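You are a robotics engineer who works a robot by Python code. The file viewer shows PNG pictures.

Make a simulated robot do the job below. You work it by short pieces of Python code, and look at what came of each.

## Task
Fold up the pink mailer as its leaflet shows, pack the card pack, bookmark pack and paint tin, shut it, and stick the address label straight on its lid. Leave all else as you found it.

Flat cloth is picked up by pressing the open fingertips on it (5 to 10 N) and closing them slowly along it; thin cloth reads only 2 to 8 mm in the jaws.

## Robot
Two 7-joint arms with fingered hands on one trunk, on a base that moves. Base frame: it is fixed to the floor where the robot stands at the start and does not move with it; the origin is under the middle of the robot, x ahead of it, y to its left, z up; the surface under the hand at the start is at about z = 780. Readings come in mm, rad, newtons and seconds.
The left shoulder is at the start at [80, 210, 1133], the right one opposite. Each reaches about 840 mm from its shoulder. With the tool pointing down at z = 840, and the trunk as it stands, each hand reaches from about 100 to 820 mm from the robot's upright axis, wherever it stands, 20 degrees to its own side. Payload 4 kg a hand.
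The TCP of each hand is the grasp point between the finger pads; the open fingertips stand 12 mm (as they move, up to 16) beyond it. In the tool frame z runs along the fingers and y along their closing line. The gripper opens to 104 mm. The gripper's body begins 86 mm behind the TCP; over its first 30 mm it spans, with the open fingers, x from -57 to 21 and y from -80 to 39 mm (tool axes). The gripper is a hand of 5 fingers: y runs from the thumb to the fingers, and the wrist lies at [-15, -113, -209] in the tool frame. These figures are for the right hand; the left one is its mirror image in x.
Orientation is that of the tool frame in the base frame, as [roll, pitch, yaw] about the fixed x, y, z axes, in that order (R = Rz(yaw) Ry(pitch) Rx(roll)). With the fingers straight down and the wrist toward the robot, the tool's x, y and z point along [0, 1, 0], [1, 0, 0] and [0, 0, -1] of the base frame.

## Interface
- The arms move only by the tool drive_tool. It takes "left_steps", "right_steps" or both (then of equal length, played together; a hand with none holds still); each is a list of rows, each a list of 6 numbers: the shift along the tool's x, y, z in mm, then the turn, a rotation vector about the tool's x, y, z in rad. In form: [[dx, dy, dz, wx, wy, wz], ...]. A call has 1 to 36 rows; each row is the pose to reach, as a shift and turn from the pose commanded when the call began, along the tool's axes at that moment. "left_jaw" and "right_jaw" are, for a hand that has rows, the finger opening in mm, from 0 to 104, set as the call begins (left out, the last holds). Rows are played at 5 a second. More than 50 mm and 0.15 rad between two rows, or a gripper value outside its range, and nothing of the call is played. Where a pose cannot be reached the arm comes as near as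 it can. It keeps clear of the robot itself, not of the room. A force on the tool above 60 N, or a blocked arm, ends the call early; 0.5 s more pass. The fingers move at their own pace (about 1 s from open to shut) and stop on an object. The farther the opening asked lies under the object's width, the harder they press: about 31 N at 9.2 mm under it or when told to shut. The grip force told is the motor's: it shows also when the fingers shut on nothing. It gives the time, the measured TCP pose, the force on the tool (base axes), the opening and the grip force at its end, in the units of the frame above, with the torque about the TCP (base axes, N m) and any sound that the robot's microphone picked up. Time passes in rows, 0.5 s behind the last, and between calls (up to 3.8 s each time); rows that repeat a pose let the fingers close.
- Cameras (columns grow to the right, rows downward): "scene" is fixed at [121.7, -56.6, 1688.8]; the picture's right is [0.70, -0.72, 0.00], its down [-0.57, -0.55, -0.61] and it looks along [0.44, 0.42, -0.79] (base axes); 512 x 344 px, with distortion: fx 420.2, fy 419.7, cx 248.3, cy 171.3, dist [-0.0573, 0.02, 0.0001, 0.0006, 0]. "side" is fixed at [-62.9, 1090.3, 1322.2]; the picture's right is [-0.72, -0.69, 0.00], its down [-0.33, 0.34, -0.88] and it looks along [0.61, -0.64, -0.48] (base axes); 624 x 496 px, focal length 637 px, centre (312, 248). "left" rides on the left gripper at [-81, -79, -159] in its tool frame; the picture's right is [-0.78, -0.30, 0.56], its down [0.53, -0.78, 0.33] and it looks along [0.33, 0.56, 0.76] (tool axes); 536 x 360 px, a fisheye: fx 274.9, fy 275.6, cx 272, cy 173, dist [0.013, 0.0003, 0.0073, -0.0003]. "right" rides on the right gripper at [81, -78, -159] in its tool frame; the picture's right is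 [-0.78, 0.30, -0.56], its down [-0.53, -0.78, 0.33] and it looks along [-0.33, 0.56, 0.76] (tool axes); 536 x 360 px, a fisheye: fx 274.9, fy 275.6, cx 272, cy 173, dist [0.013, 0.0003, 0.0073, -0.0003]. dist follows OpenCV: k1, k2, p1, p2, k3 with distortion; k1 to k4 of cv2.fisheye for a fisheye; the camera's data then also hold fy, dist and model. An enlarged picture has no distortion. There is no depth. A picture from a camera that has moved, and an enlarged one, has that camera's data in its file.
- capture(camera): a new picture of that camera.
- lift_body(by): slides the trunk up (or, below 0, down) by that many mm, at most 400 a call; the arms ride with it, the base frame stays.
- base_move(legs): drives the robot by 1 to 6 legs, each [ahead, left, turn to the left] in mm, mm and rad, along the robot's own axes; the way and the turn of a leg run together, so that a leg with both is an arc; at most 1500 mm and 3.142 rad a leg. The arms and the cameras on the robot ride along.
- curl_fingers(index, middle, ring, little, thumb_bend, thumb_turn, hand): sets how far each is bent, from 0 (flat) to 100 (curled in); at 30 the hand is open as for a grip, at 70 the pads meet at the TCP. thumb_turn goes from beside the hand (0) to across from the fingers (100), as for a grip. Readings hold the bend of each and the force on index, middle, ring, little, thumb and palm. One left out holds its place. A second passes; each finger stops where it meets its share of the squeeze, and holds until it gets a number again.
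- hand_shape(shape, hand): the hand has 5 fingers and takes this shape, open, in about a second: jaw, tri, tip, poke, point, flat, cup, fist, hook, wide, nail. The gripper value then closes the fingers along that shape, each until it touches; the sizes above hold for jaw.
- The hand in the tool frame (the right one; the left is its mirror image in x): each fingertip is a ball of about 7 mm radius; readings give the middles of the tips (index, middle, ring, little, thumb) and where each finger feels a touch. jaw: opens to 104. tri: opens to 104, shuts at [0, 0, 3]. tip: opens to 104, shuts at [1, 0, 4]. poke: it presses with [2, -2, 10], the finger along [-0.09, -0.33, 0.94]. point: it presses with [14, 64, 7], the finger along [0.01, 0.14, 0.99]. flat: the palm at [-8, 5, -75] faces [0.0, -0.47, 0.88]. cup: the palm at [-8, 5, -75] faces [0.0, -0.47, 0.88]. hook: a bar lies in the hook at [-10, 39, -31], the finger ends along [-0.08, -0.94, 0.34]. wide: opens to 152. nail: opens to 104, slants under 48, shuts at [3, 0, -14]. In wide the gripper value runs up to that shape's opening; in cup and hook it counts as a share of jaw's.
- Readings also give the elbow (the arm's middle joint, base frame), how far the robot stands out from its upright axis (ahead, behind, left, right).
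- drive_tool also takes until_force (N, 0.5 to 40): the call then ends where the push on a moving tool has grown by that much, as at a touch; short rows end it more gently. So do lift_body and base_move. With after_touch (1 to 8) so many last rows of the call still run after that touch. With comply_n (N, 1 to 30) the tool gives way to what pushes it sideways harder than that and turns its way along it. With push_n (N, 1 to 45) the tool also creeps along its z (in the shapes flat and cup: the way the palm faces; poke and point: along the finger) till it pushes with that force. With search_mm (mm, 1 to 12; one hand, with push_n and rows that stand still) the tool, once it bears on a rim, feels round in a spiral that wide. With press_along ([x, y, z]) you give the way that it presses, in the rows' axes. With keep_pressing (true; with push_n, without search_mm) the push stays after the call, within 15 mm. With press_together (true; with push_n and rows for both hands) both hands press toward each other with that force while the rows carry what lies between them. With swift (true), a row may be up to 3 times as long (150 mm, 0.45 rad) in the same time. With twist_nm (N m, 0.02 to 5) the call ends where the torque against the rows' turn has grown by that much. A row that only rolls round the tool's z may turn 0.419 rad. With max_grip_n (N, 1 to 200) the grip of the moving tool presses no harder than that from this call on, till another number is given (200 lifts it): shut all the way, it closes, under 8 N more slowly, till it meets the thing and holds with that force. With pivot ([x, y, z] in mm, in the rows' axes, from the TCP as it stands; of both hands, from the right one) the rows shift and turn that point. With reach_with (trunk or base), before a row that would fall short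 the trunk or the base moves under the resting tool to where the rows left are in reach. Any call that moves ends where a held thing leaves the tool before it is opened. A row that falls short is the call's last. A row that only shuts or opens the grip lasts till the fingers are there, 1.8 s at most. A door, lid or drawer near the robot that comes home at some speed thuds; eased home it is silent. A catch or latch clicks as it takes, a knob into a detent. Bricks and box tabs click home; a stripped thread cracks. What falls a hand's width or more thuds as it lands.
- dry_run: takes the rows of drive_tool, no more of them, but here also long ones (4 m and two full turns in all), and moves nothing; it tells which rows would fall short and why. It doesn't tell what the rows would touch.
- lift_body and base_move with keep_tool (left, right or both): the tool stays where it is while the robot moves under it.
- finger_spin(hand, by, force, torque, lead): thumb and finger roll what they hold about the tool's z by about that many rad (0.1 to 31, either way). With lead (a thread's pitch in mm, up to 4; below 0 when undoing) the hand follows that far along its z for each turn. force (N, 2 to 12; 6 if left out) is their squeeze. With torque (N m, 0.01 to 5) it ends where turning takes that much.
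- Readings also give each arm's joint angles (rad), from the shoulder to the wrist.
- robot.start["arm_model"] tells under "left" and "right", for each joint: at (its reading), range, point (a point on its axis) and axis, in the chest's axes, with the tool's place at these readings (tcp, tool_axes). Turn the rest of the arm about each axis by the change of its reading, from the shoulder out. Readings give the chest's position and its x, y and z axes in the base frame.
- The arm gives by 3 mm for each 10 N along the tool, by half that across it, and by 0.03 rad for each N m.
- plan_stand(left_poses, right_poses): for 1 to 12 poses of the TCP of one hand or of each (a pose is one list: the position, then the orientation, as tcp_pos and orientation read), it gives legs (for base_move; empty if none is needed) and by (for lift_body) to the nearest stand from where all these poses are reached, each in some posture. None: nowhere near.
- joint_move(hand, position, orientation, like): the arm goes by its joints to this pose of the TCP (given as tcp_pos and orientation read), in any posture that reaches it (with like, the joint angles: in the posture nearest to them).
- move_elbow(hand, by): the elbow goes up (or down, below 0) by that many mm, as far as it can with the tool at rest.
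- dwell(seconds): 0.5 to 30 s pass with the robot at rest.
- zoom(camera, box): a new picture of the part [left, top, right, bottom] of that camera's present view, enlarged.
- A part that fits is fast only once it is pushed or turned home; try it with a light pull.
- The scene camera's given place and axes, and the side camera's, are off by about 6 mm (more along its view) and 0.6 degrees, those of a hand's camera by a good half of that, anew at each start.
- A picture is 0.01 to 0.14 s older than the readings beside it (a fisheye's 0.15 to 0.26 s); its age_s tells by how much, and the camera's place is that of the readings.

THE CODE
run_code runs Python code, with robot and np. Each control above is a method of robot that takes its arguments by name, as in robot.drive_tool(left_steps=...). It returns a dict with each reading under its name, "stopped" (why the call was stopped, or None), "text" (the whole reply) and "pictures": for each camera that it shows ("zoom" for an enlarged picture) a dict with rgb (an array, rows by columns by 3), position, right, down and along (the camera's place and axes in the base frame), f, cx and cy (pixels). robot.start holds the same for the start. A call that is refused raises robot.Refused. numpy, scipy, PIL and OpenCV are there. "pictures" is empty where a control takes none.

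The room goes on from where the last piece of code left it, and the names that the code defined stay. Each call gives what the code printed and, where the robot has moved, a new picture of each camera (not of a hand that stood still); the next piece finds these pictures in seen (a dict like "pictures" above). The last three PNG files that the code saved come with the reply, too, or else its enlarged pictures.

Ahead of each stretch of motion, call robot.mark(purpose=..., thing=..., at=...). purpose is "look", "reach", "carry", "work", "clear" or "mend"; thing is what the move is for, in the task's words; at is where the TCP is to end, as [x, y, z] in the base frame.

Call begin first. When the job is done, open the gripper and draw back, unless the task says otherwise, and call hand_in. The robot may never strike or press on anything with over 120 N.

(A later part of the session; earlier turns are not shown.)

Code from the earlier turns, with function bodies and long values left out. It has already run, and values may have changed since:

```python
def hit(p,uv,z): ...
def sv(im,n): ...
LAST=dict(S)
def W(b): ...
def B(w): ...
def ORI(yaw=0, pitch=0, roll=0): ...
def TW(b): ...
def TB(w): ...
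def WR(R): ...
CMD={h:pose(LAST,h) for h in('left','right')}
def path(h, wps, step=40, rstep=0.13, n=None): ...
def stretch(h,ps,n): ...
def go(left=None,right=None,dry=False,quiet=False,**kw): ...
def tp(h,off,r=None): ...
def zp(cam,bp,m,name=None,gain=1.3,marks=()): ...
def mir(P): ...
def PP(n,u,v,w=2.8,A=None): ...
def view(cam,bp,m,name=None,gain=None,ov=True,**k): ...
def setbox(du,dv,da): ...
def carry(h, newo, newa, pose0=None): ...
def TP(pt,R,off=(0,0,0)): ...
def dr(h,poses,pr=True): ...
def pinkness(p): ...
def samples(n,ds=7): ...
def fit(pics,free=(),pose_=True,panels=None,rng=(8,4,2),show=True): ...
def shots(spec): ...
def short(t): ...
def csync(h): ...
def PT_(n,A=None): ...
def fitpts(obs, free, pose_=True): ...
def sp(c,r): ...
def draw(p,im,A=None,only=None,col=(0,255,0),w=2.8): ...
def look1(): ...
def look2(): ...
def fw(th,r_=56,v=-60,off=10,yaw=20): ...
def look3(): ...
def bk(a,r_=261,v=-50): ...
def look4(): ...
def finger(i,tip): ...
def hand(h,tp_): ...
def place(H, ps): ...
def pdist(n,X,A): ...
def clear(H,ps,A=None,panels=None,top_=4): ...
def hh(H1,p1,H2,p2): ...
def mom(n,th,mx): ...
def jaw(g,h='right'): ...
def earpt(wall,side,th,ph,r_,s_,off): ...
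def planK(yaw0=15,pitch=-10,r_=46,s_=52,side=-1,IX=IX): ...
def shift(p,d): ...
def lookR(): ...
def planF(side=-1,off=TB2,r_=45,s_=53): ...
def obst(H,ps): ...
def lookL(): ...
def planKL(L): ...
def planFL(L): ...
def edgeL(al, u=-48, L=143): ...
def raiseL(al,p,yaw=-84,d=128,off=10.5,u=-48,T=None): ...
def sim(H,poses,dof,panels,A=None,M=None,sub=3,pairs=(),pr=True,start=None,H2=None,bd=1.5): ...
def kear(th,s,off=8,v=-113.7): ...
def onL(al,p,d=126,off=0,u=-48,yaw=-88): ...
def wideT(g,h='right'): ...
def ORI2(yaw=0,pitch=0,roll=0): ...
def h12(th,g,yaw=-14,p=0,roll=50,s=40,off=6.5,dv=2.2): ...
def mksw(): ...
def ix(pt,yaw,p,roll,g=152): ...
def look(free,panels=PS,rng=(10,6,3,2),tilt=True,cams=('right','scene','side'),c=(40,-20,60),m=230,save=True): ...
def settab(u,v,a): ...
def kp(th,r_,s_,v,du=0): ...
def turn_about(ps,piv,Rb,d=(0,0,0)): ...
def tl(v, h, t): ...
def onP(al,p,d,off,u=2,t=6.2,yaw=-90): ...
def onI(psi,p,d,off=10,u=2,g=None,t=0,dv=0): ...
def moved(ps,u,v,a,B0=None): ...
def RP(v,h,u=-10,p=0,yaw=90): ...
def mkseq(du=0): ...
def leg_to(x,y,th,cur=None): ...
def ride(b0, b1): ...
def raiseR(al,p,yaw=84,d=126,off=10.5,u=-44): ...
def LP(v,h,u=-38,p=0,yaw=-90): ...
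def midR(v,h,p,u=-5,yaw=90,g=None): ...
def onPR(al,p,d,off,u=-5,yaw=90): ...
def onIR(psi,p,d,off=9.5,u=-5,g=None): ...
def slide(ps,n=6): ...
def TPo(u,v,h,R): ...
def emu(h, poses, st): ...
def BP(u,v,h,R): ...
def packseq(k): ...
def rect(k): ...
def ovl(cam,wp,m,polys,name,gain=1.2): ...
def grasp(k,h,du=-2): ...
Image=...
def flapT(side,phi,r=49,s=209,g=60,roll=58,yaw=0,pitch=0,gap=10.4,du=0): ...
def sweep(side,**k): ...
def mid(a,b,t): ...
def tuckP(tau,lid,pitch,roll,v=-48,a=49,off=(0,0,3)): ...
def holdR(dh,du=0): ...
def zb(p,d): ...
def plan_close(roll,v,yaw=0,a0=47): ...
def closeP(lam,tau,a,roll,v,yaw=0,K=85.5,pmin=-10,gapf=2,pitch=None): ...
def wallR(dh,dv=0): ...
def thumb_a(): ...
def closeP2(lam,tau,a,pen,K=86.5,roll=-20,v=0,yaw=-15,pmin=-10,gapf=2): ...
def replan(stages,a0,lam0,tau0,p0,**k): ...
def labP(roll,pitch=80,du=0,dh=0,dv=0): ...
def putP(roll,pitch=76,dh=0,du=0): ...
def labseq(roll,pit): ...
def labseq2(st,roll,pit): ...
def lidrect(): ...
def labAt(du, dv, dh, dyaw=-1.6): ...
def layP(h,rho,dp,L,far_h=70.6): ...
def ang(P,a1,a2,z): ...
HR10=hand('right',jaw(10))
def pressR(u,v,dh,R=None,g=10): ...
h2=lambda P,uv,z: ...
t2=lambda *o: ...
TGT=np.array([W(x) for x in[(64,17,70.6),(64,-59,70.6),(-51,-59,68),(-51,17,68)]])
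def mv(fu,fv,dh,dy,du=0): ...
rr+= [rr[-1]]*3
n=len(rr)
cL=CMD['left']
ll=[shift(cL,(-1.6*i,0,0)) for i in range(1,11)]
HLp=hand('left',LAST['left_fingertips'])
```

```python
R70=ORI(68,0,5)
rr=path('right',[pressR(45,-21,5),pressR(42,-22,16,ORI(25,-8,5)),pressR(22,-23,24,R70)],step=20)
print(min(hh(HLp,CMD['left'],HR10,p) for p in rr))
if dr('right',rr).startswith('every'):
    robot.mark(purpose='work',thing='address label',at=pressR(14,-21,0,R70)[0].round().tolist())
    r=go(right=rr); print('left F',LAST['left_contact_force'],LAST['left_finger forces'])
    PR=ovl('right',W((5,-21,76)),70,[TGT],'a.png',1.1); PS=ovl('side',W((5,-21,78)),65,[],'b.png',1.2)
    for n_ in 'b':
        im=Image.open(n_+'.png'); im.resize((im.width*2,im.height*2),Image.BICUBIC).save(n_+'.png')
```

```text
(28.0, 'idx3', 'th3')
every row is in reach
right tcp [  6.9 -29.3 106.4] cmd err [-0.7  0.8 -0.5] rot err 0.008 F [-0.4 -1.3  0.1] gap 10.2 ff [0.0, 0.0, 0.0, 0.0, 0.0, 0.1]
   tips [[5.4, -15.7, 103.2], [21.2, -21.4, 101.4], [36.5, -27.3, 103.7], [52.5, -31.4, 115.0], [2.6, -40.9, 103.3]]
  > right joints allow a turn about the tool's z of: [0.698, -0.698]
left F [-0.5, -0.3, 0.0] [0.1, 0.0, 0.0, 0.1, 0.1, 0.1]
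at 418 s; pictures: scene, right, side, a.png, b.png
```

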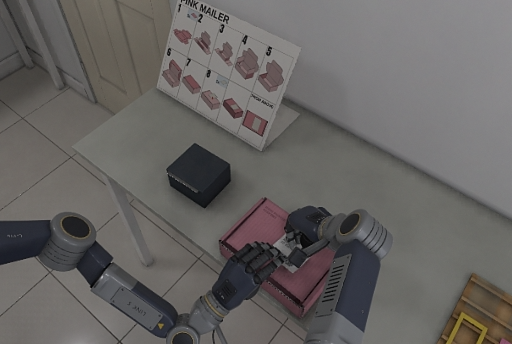

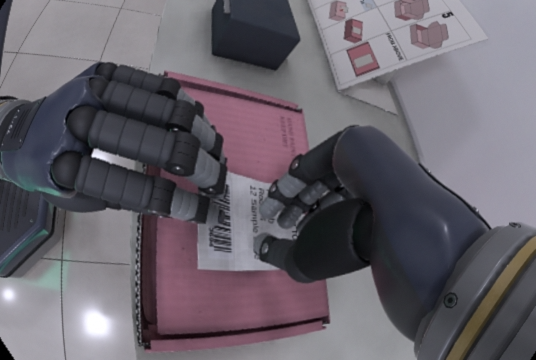

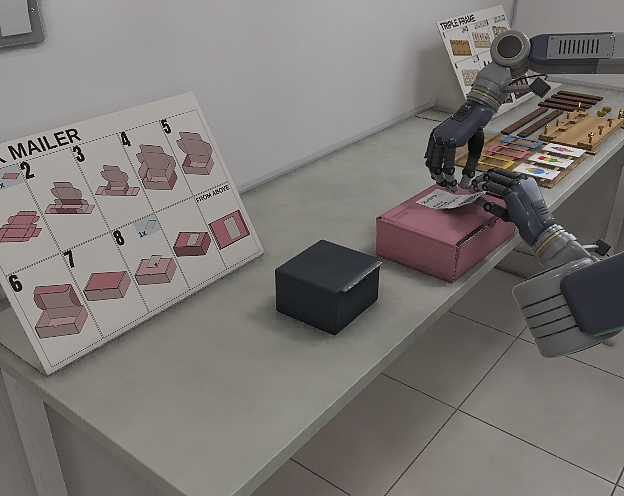

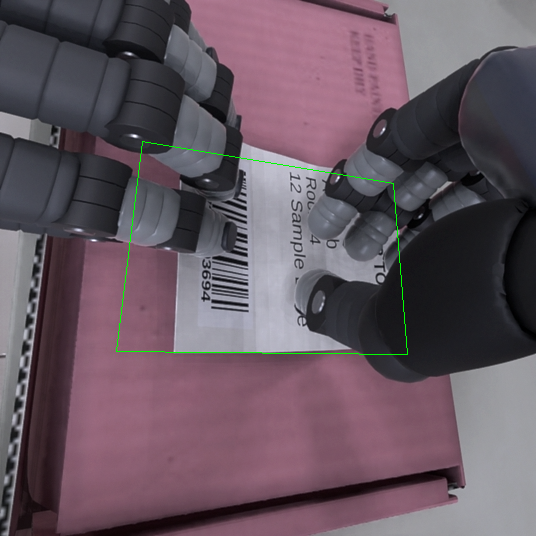

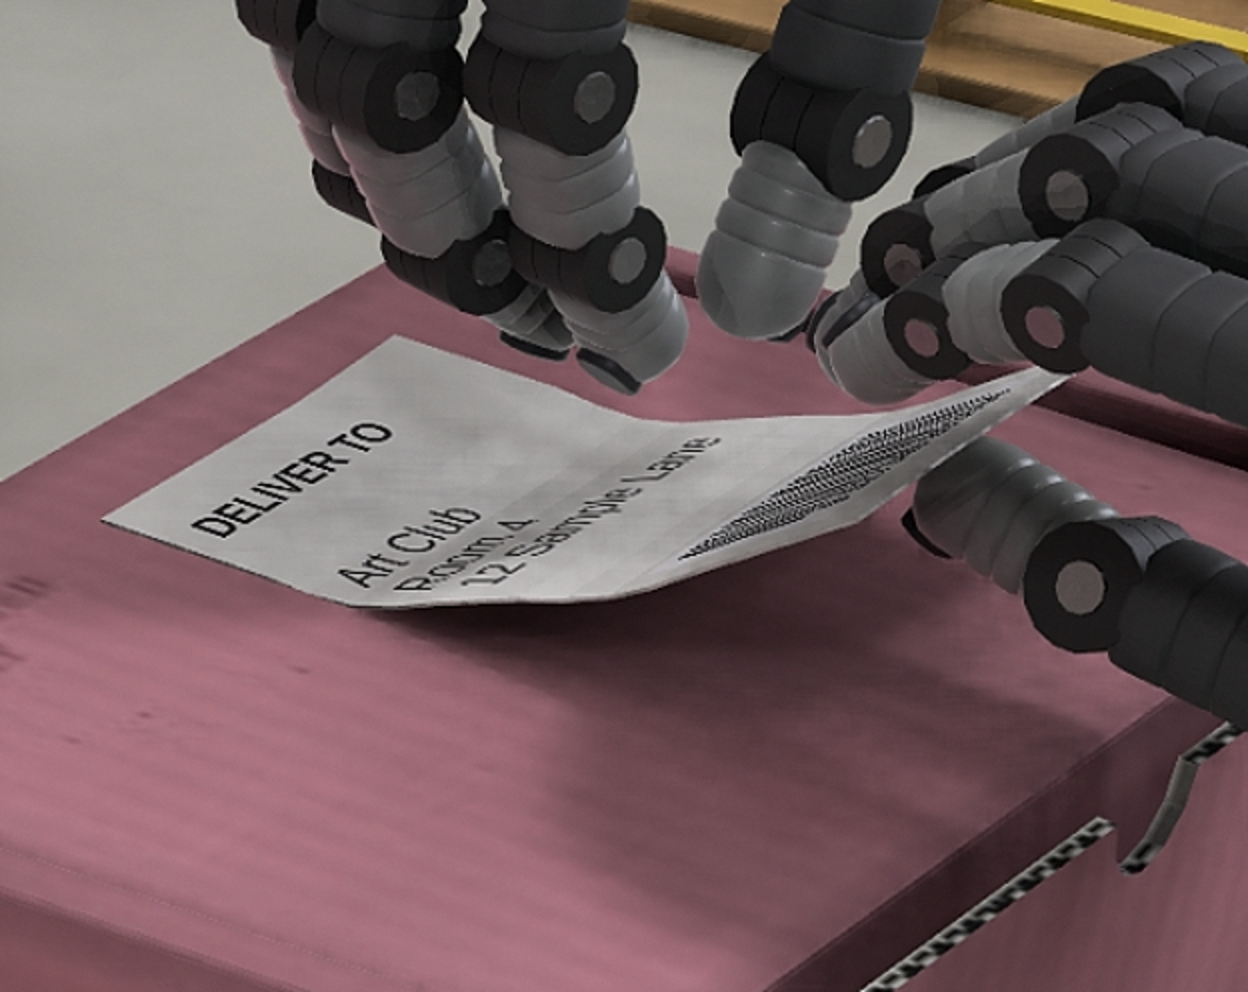

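```python
cL=CMD['left']
ll=[shift(cL,(-d,0,0)) for d in(2,5,9,14)]
robot.mark(purpose='clear',thing='address label',at=ll[-1][0].round().tolist())
r=go(left=ll,until_force=2.5); print(LAST['left_touch'])
PR=ovl('right',W((5,-21,76)),70,[TGT],'a.png',1.1); PS=ovl('side',W((5,-21,78)),65,[TGT],'b.png',1.2)
for n_ in 'b':
    im=Image.open(n_+'.png'); im.resize((im.width*2,im.height*2),Image.BICUBIC).save(n_+'.png')
```

```text
left tcp [-57.1 -20.1 106.8] cmd err [ 1.2 -1.6 -0. ] rot err 0.005 F [ 0.2 -0.6  0.4] gap 8.5 ff [0.0, 0.0, 0.0, 0.1, 0.0, 0.0]
   tips [[-51.7, -28.6, 118.1], [-48.9, -11.4, 117.8], [-50.1, 5.0, 121.1], [-58.7, 20.5, 127.4], [-56.7, -19.1, 93.4]]
  > left joints allow a turn about the tool's z of: [2.443, -1.222]
[None, None, None, None, [1.0, -6.7, 5.3]]
at 420 s; pictures: scene, left, side, a.png, b.png
```

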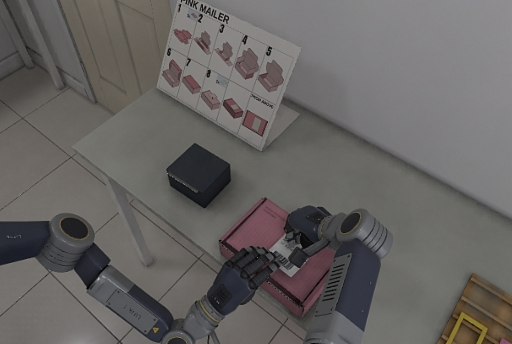

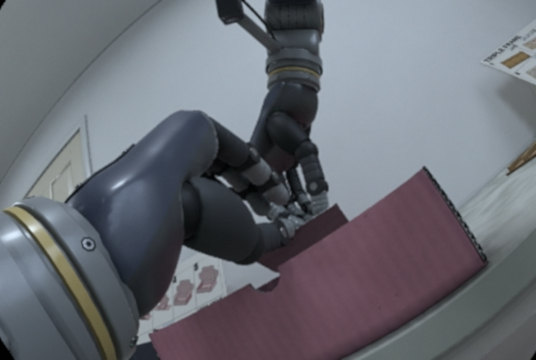

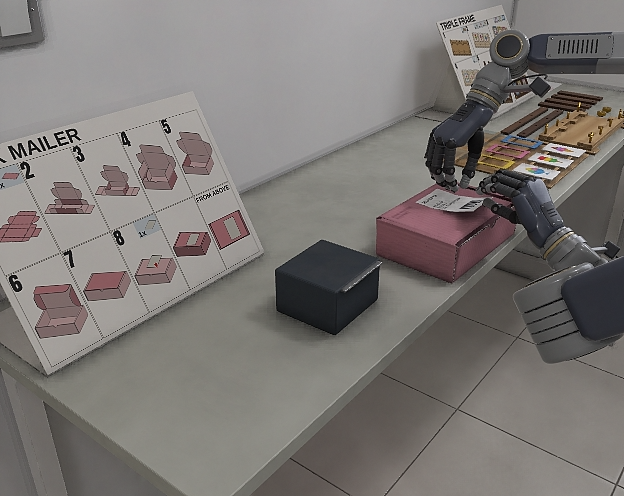

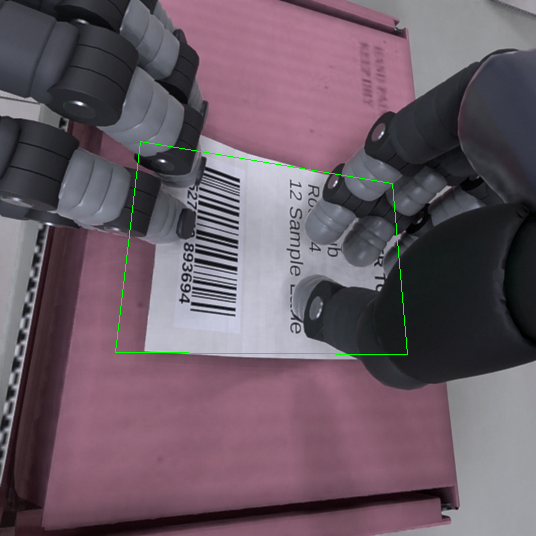

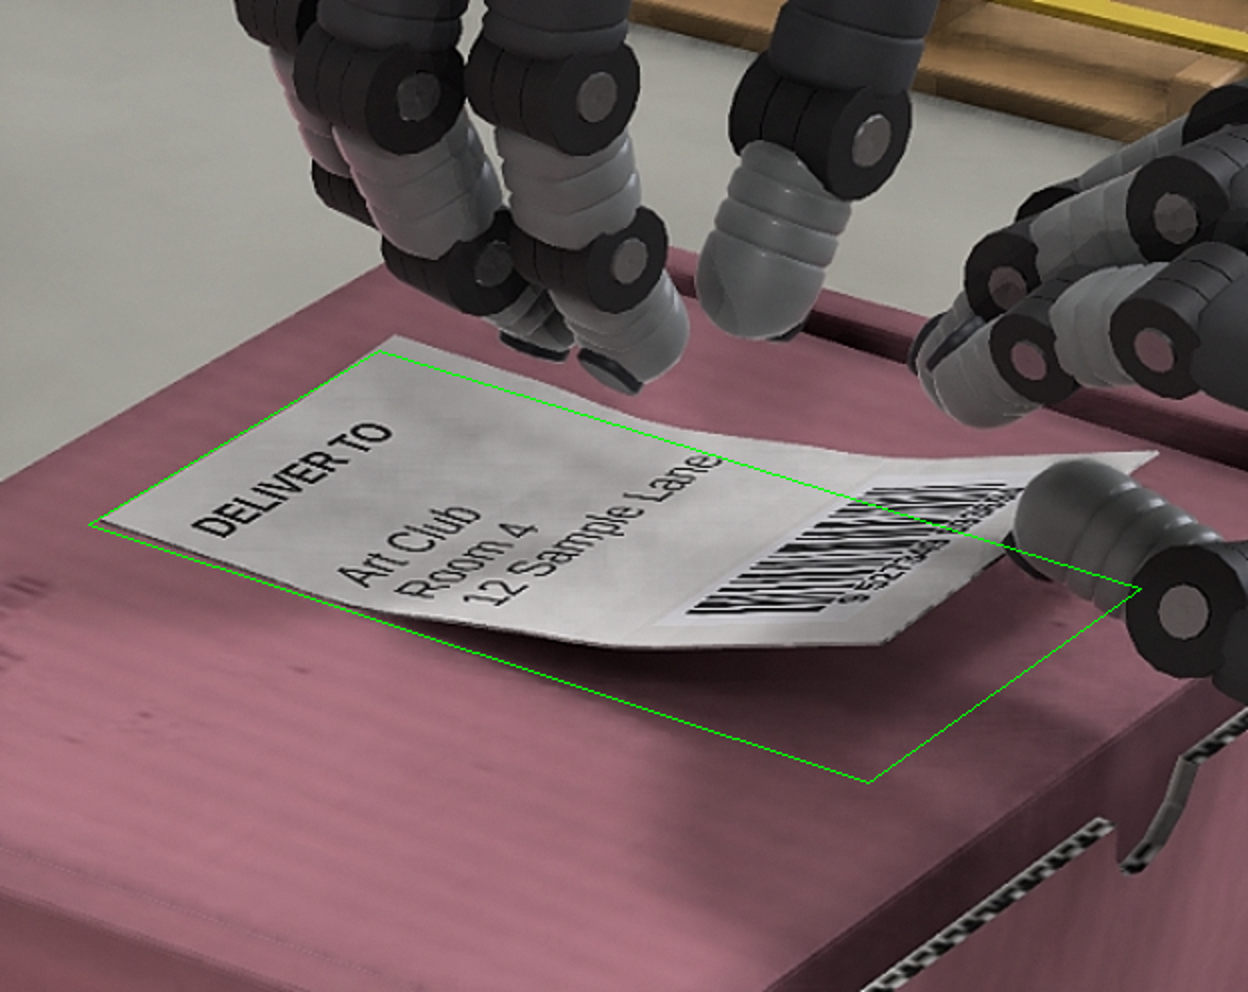

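```python
cL=CMD['left']
ll=path('left',[shift(cL,(-14,0,1)),shift(cL,(-45,5,8)),shift(cL,(-80,30,20))],step=20)
rr=[pressR(19,-22,21,R70),pressR(14,-21,15,R70),pressR(12,-21,8,R70),pressR(12,-21,2,R70),pressR(12,-21,-2,R70),pressR(12,-21,-5,R70),pressR(12,-21,-6,R70),pressR(12,-21,-6,R70),pressR(12,-21,-6,R70)]
ll=ll+[ll[-1]]*(len(rr)-len(ll))
if go(left=ll,right=rr,dry=True)['text'].startswith('every'):
    robot.mark(purpose='work',thing='address label',at=rr[-1][0].round().tolist())
    r=go(left=ll,right=rr)
    PS=ovl('side',W((5,-21,74)),65,[TGT],'a.png',1.2)
    if not r['stopped']:
        cL=CMD['left']
        rr=[pressR(12,-21,3,R70),pressR(6,-21,11,R70),pressR(-12,-21,14,R70),pressR(-24,-21,10,R70),pressR(-25,-21,3,R70),pressR(-25,-21,-2,R70),pressR(-25,-21,-5,R70),pressR(-25,-21,-6,R70),pressR(-25,-21,-6,R70),pressR(-25,-21,-6,R70)]
        robot.mark(purpose='work',thing='address label',at=rr[-1][0].round().tolist())
        r=go(right=rr)
        PR=ovl('right',W((-5,-21,70)),75,[TGT],'b.png',1.1); PS=ovl('side',W((5,-21,72)),65,[TGT],'c.png',1.2)
```

```text
9 rows: every row is in reach
left fingertips at the last pose, as now bent (base frame): [[337.0, 175.0, 916.0], [338.0, 192.0, 917.0], [336.0, 208.0, 919.0], [327.0, 224.0, 926.0], [332.0, 184.0, 892.0]]
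right fingertips at the last pose, as now bent (base frame): [[467.0, 166.0, 851.0], [483.0, 160.0, 850.0], [499.0, 156.0, 852.0], [515.0, 153.0, 863.0], [465.0, 140.0, 852.0]]
left tcp [-138.5   12.1  126.3] cmd err [-0.2  0.5 -0.5] rot err 0.005 F [-0.2 -0.8  0.2] gap 8.5 ff [0.0, 0.0, 0.1, 0.0, 0.0, 0.0]
   tips [[-133.1, 3.6, 137.6], [-130.3, 20.7, 137.3], [-131.6, 37.2, 140.6], [-140.2, 52.7, 147.0], [-138.0, 13.0, 112.9]]
right tcp [ -0.2 -26.6  81.9] cmd err [2.1 1.6 5.3] rot err 0.010 F [ 0.4  0.8 10.3] gap 11.2 ff [0.1, 10.9, 0.0, 0.0, 0.1, 0.0]
   tips [[-1.7, -12.9, 78.7], [13.2, -21.1, 78.3], [29.4, -24.4, 79.2], [45.4, -28.5, 90.6], [-4.5, -37.6, 79.7]]
  > left joints allow a turn about the tool's z of: [2.967, -1.571]
  > right joints allow a turn about the tool's z of: [0.698, -0.873]
right tcp [-38.3 -25.1  80.5] cmd err [1.  3.  4.7] rot err 0.011 F [-0.4  3.6 11.3] gap 11.2 ff [0.0, 10.1, 0.0, 0.0, 0.5, 0.0]
   tips [[-40.1, -11.0, 77.4], [-23.6, -20.0, 77.1], [-8.7, -22.9, 77.8], [7.3, -27.0, 89.1], [-42.6, -35.5, 78.0]]
  > right joints allow a turn about the tool's z of: [0.524, -1.396]
at 425 s; pictures: scene, right, left, side, a.png, b.png, c.png
```

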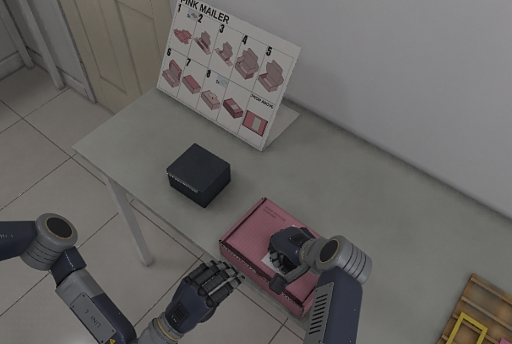

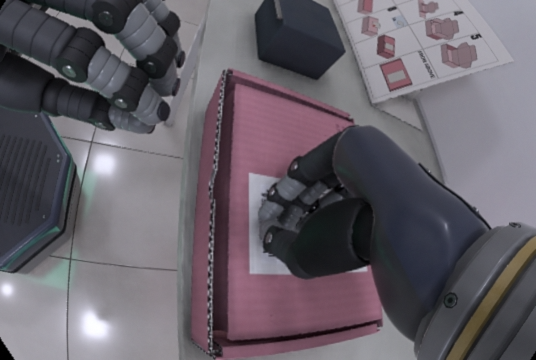

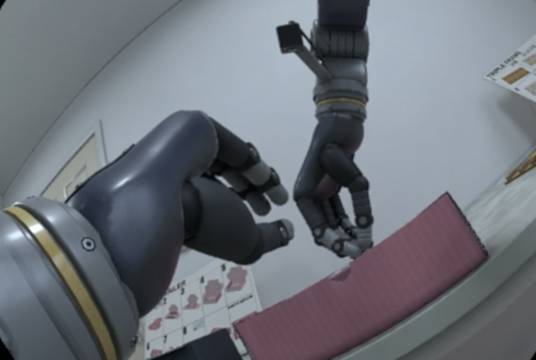

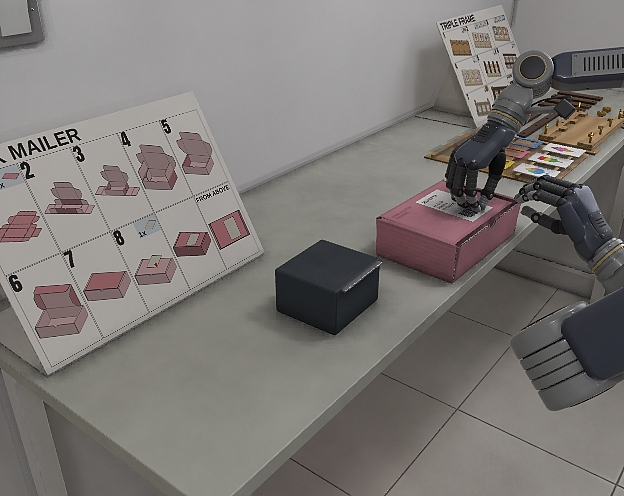

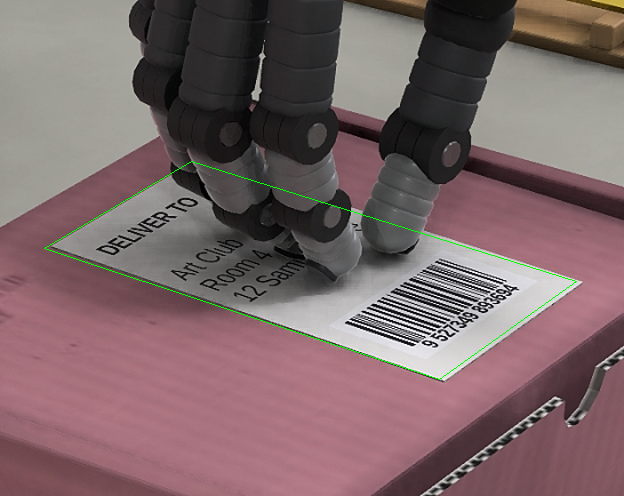

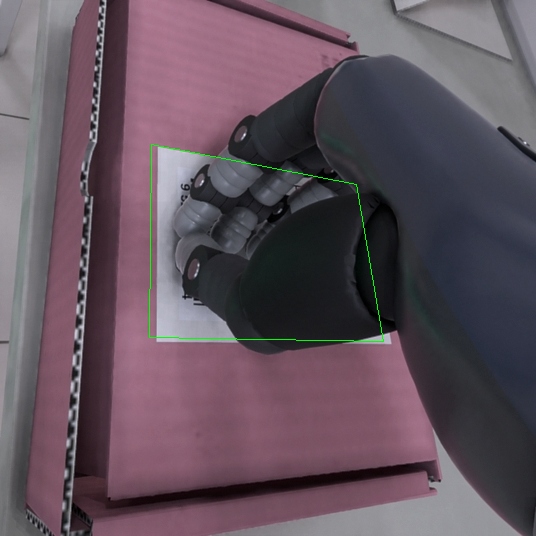

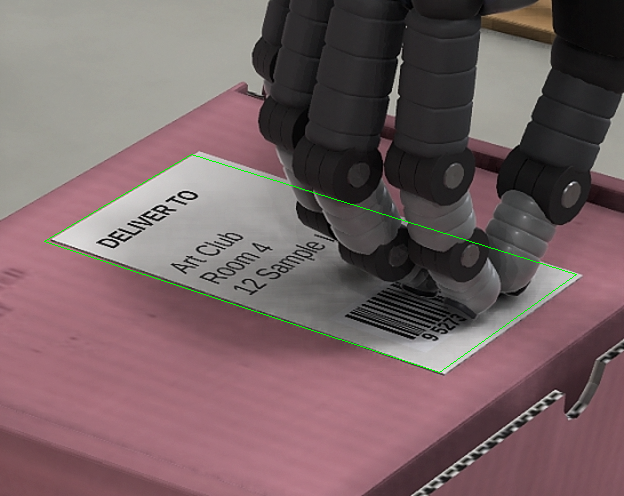

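```python
Rk=ORI(68,2,-5)
rr=[pressR(-25,-21,-4.5,ORI(68,1,0)),pressR(-25,-21,-2.5,Rk),pressR(-25,-21,-2.5,Rk),pressR(-25,-21,-2.5,Rk)]
robot.mark(purpose='work',thing='address label',at=rr[-1][0].round().tolist())
r=go(right=rr)
if not r['stopped']:
    rr=path('right',[pressR(-25,-21,7,Rk),pressR(-25,-23,22,Rk)],step=16)
    c0=CMD['right']; CMD['right']=rr[-1]
    r2=path('right',[BP(-60,-110,135,ORI(60,8)),BP(-130,-215,170,ORI(45,15))],step=35); CMD['right']=c0
    cL=CMD['left']; l2=path('left',[(W((-185,110,165)),WR(ORI2(-5,58,-10)))],step=30)
    robot.mark(purpose='clear',thing='address label',at=r2[-1][0].round().tolist())
    t=go(right=rr+r2,left=[cL]*len(rr)+stretch('left',l2,len(r2)),dry=True)['text']
    if t.startswith('every'):
        r=go(right=rr,quiet=True); r=go(left=l2,right=r2,left_jaw=90,right_jaw=90,max_grip_n=200)
        QC=ovl('scene',W((5,0,60)),135,[],'a.png',1.5); QS=ovl('side',W((5,0,50)),125,[],'b.png',1.3); QR=ovl('right',W((0,-10,50)),140,[],'c.png',1.2)
        for n_ in 'abc':
            im=Image.open(n_+'.png'); im.resize((im.width*2,im.height*2),Image.BICUBIC).save(n_+'.png')
```

```text
right tcp [-40.1 -27.9  82.4] cmd err [-0.1  0.1  5.5] rot err 0.006 F [-0.3  0.4 10.1] gap 9.6 ff [0.4, 0.3, 0.1, 0.1, 8.8, 0.0]
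   tips [[-40.5, -15.6, 78.1], [-22.8, -18.5, 79.7], [-10.9, -27.5, 85.9], [3.4, -29.7, 98.6], [-45.0, -37.9, 78.7]]
  > right joints allow a turn about the tool's z of: [0.349, -2.269]
9 rows: every row is in reach
left fingertips at the last pose, as now bent (base frame): [[287.0, 271.0, 952.0], [290.0, 288.0, 950.0], [289.0, 304.0, 951.0], [283.0, 321.0, 958.0], [274.0, 278.0, 931.0]]
right fingertips at the last pose, as now bent (base frame): [[358.0, -29.0, 947.0], [374.0, -39.0, 947.0], [383.0, -52.0, 951.0], [394.0, -62.0, 964.0], [347.0, -50.0, 942.0]]
left tcp [-185.2  109.5  164.9] cmd err [-0.2 -0.5 -0.1] rot err 0.004 F [-0.6 -0.7  0.5] gap 93.6 ff [0.1, 0.0, 0.0, 0.0, 0.0, 0.0]
   tips [[-157.0, 100.4, 207.6], [-151.7, 116.7, 206.2], [-151.4, 133.6, 207.3], [-161.2, 152.3, 213.3], [-209.2, 110.9, 117.5]]
right tcp [-129.8 -216.5  169.5] cmd err [ 0.2 -1.5 -0.5] rot err 0.003 F [ 0.2 -0.4 -1. ] gap 90.3 ff [0.0, 0.0, 0.1, 0.0, 0.0, 0.1]
   tips [[-97.8, -175.9, 179.1], [-86.4, -187.7, 179.1], [-74.1, -198.6, 183.6], [-68.4, -215.4, 197.2], [-165.5, -252.3, 152.8]]
  > left joints allow a turn about the tool's z of: [1.571, -4.014]
  > right joints allow a turn about the tool's z of: [0.524, -2.269]
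at 430 s; pictures: scene, right, left, side, a.png, b.png, c.png
```

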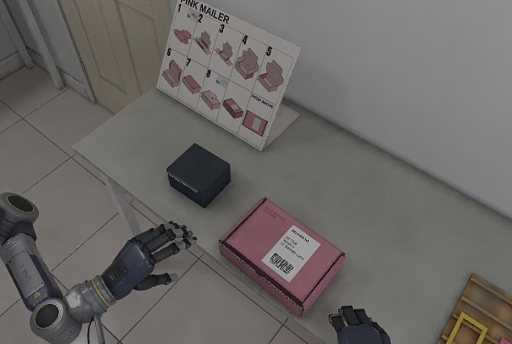

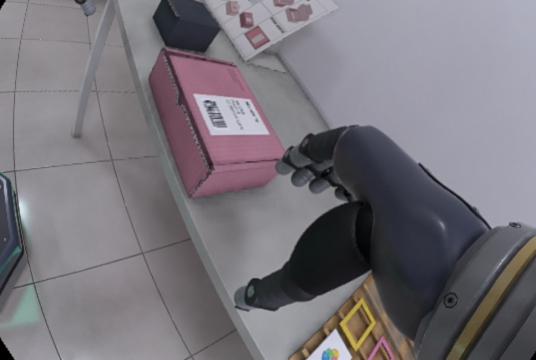

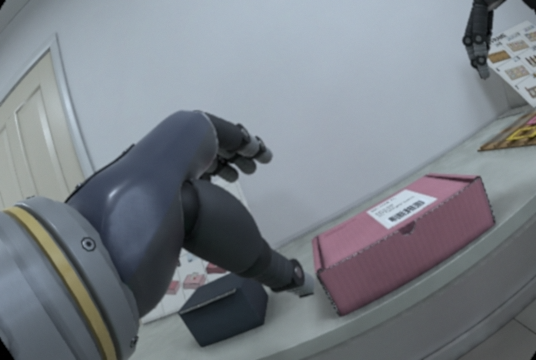

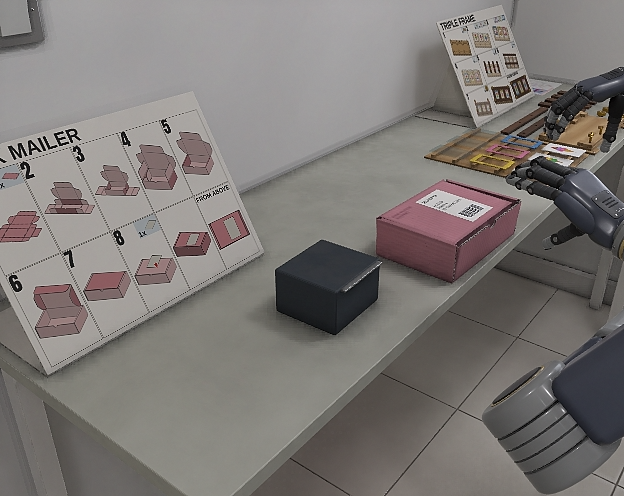

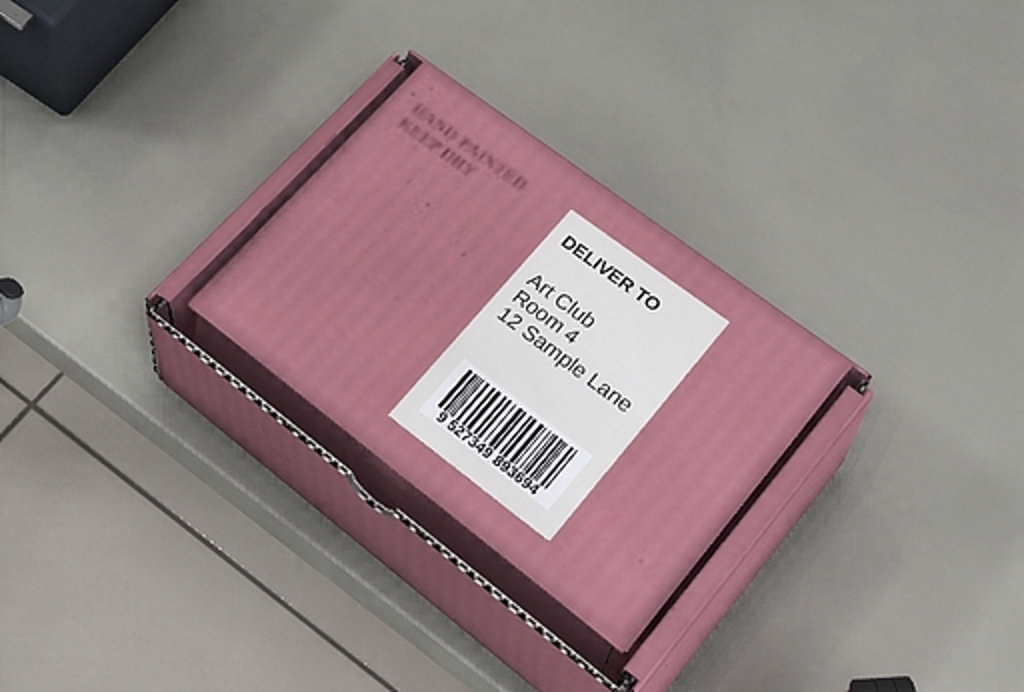

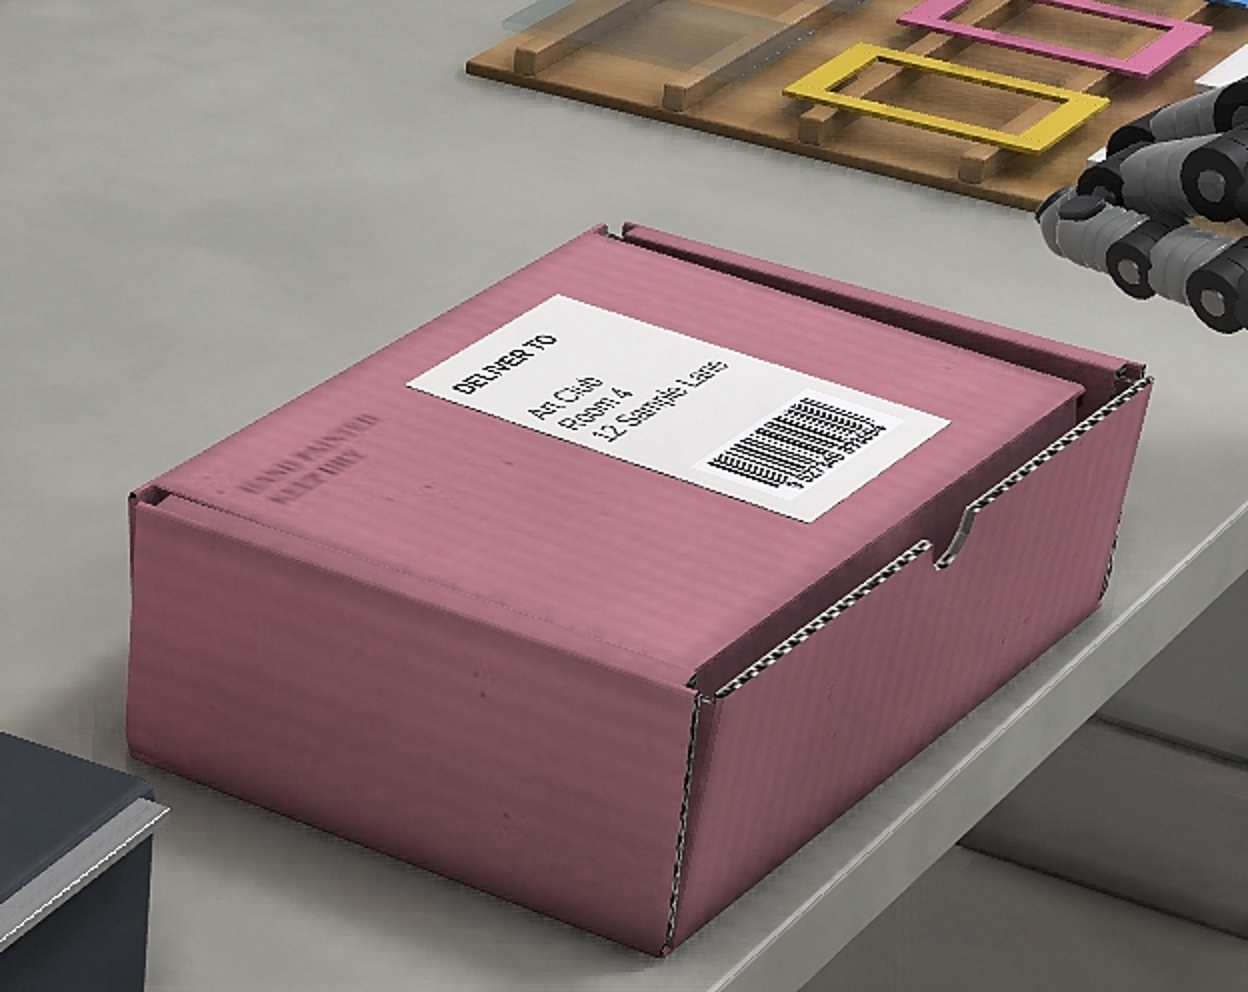

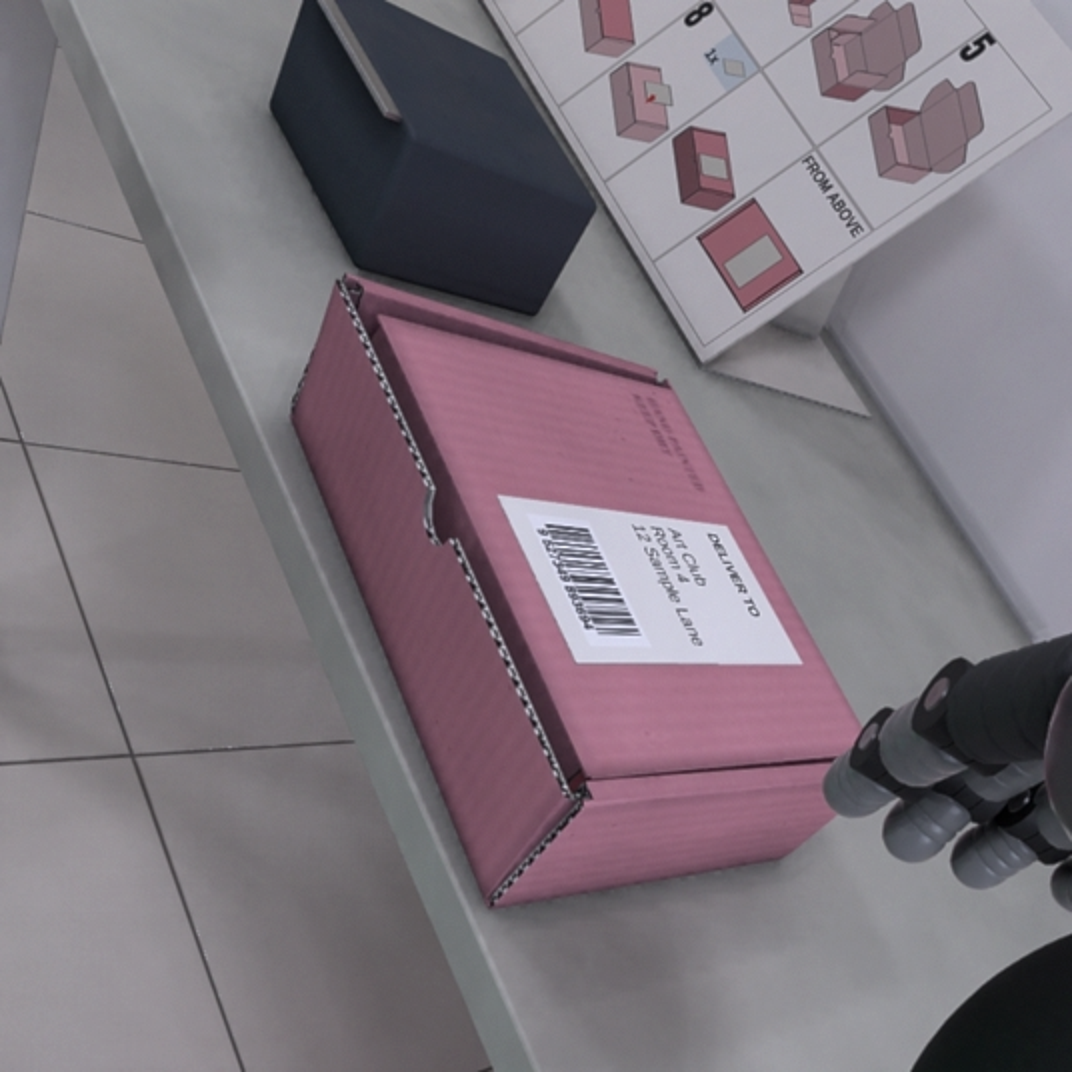

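```python
Lc=[t2((QC,a),(QS,b),(QR,c)) for a,b,c in[((571,209),(405,385),(727,526)),((729,322),(558,294),(803,665)),((551,540),(951,422),(576,662)),((388,413),(812,522),(498,495))]]
Lp=np.array([B(x[0]) for x in Lc]); print(Lp.round(1),[x[1] for x in Lc],'centre',Lp.mean(0).round(1))
hs=lambda uv,z:B(hit(QC,np.array(uv)/2-.25,778.3+z))
an=lambda a,b:np.degrees(np.arctan2(b[0]-a[0],a[1]-b[1])).round(2)
print('label far/near edge',an(hs((571,209),71),hs((729,322),71)),an(hs((388,413),68.5),hs((551,540),68.5)),'lid back/front edge',an(hs((421,60),70.5),hs((853,364),70.5)),an(hs((189,304),67.5),hs((626,653),67.5)))
print('lid corners',[hs(uv,z).round(1).tolist() for uv,z in(((421,60),70.5),((853,364),70.5),((626,653),67.5),((189,304),67.5))])
print('front bottom corners TAB',TB(hit(QS,np.array((665,955))/2,778.3)).round(1),TB(hit(QR,np.array((493,907))/2,778.3)).round(1))
for cam,n_ in(('scene','a.png'),('side','b.png')):
    a=robot.start['pictures'][cam]['rgb']; b=robot.capture(camera=cam)['pictures'][cam]['rgb']
    sv(np.clip(np.hstack([a,b]).astype(float)*1.3,0,255).astype(np.uint8),n_)
zp('side',B(TW((190,450,110))),210,'c.png',1.3); im=Image.open('c.png'); im.resize((im.width*2,im.height*2),Image.BICUBIC).save('c.png')
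```

```text
[[ 63.5  15.8  72.7]
 [ 63.2 -60.7  72.8]
 [-50.9 -60.3  69.2]
 [-50.9  15.8  69.5]] [[0.7, 1.5, 2.1], [0.7, 1.3, 1.8], [1.0, 1.7, 2.2], [0.5, 1.9, 2.4]] centre [  6.2 -22.3  71.1]
label far/near edge -0.21 0.06 lid back/front edge -0.1 -0.26
lid corners [[80.2, 106.6, 70.5], [79.8, -106.8, 70.5], [-66.8, -106.7, 67.5], [-65.9, 104.8, 67.5]]
front bottom corners TAB [-160.5  158.6    0. ] [-161.7  -69.3    0. ]
at 430 s; pictures: a.png, b.png, c.png
```

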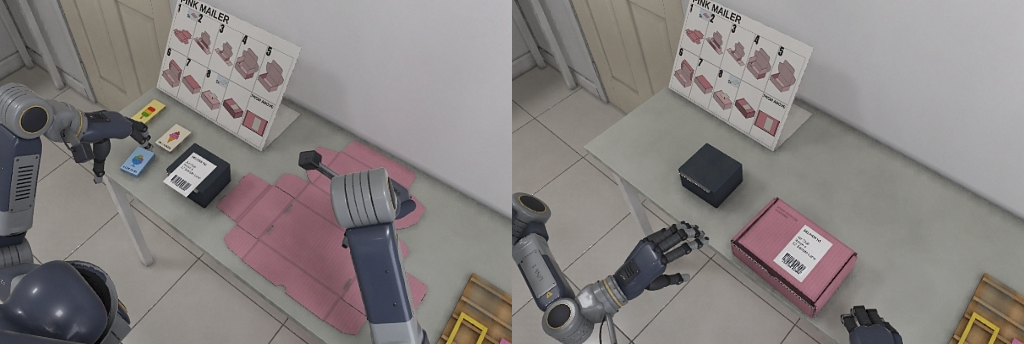

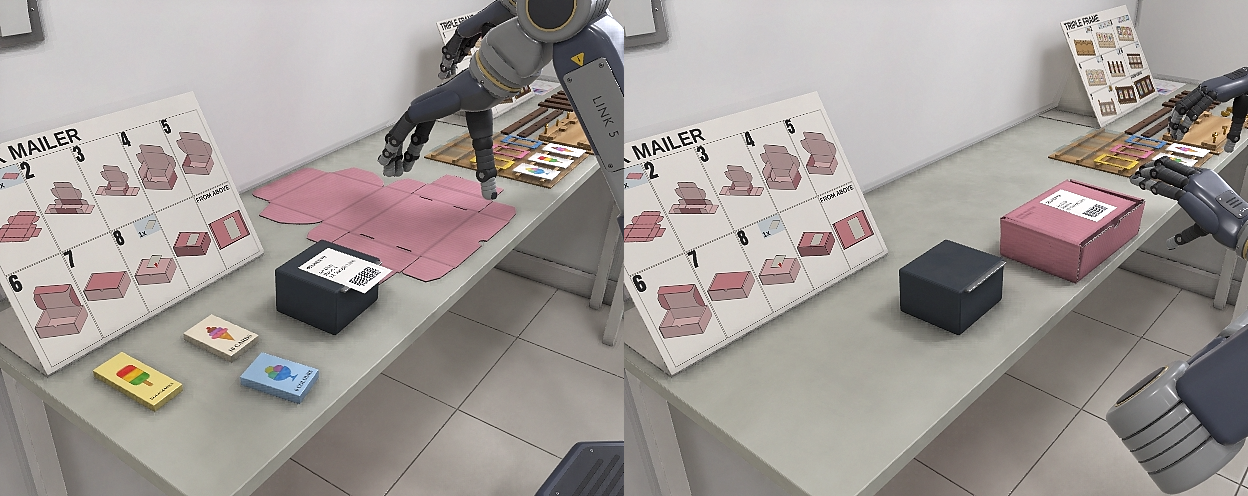

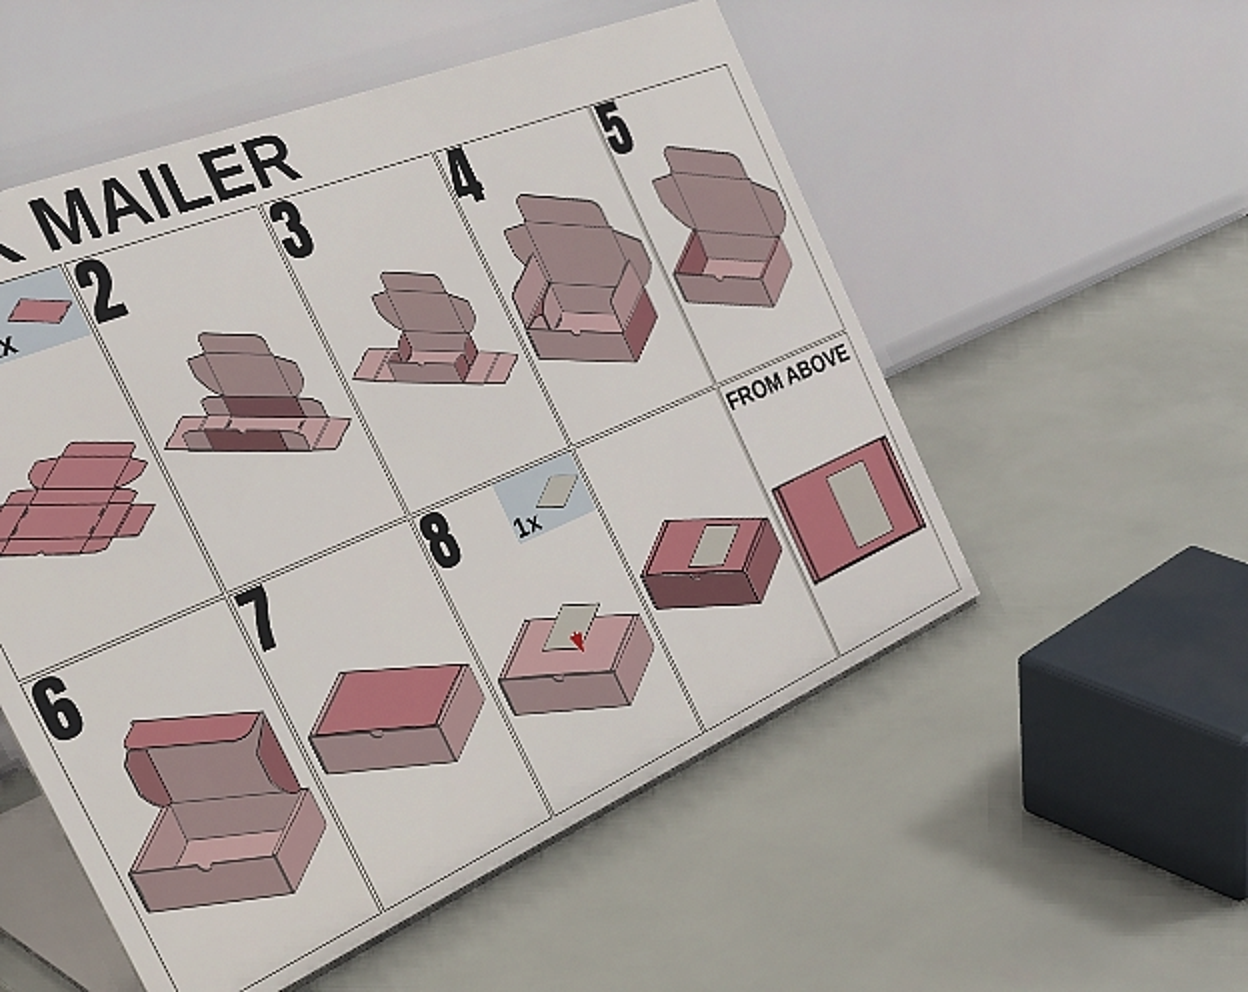

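Request:
hand_in()

```text
Handed in.
```

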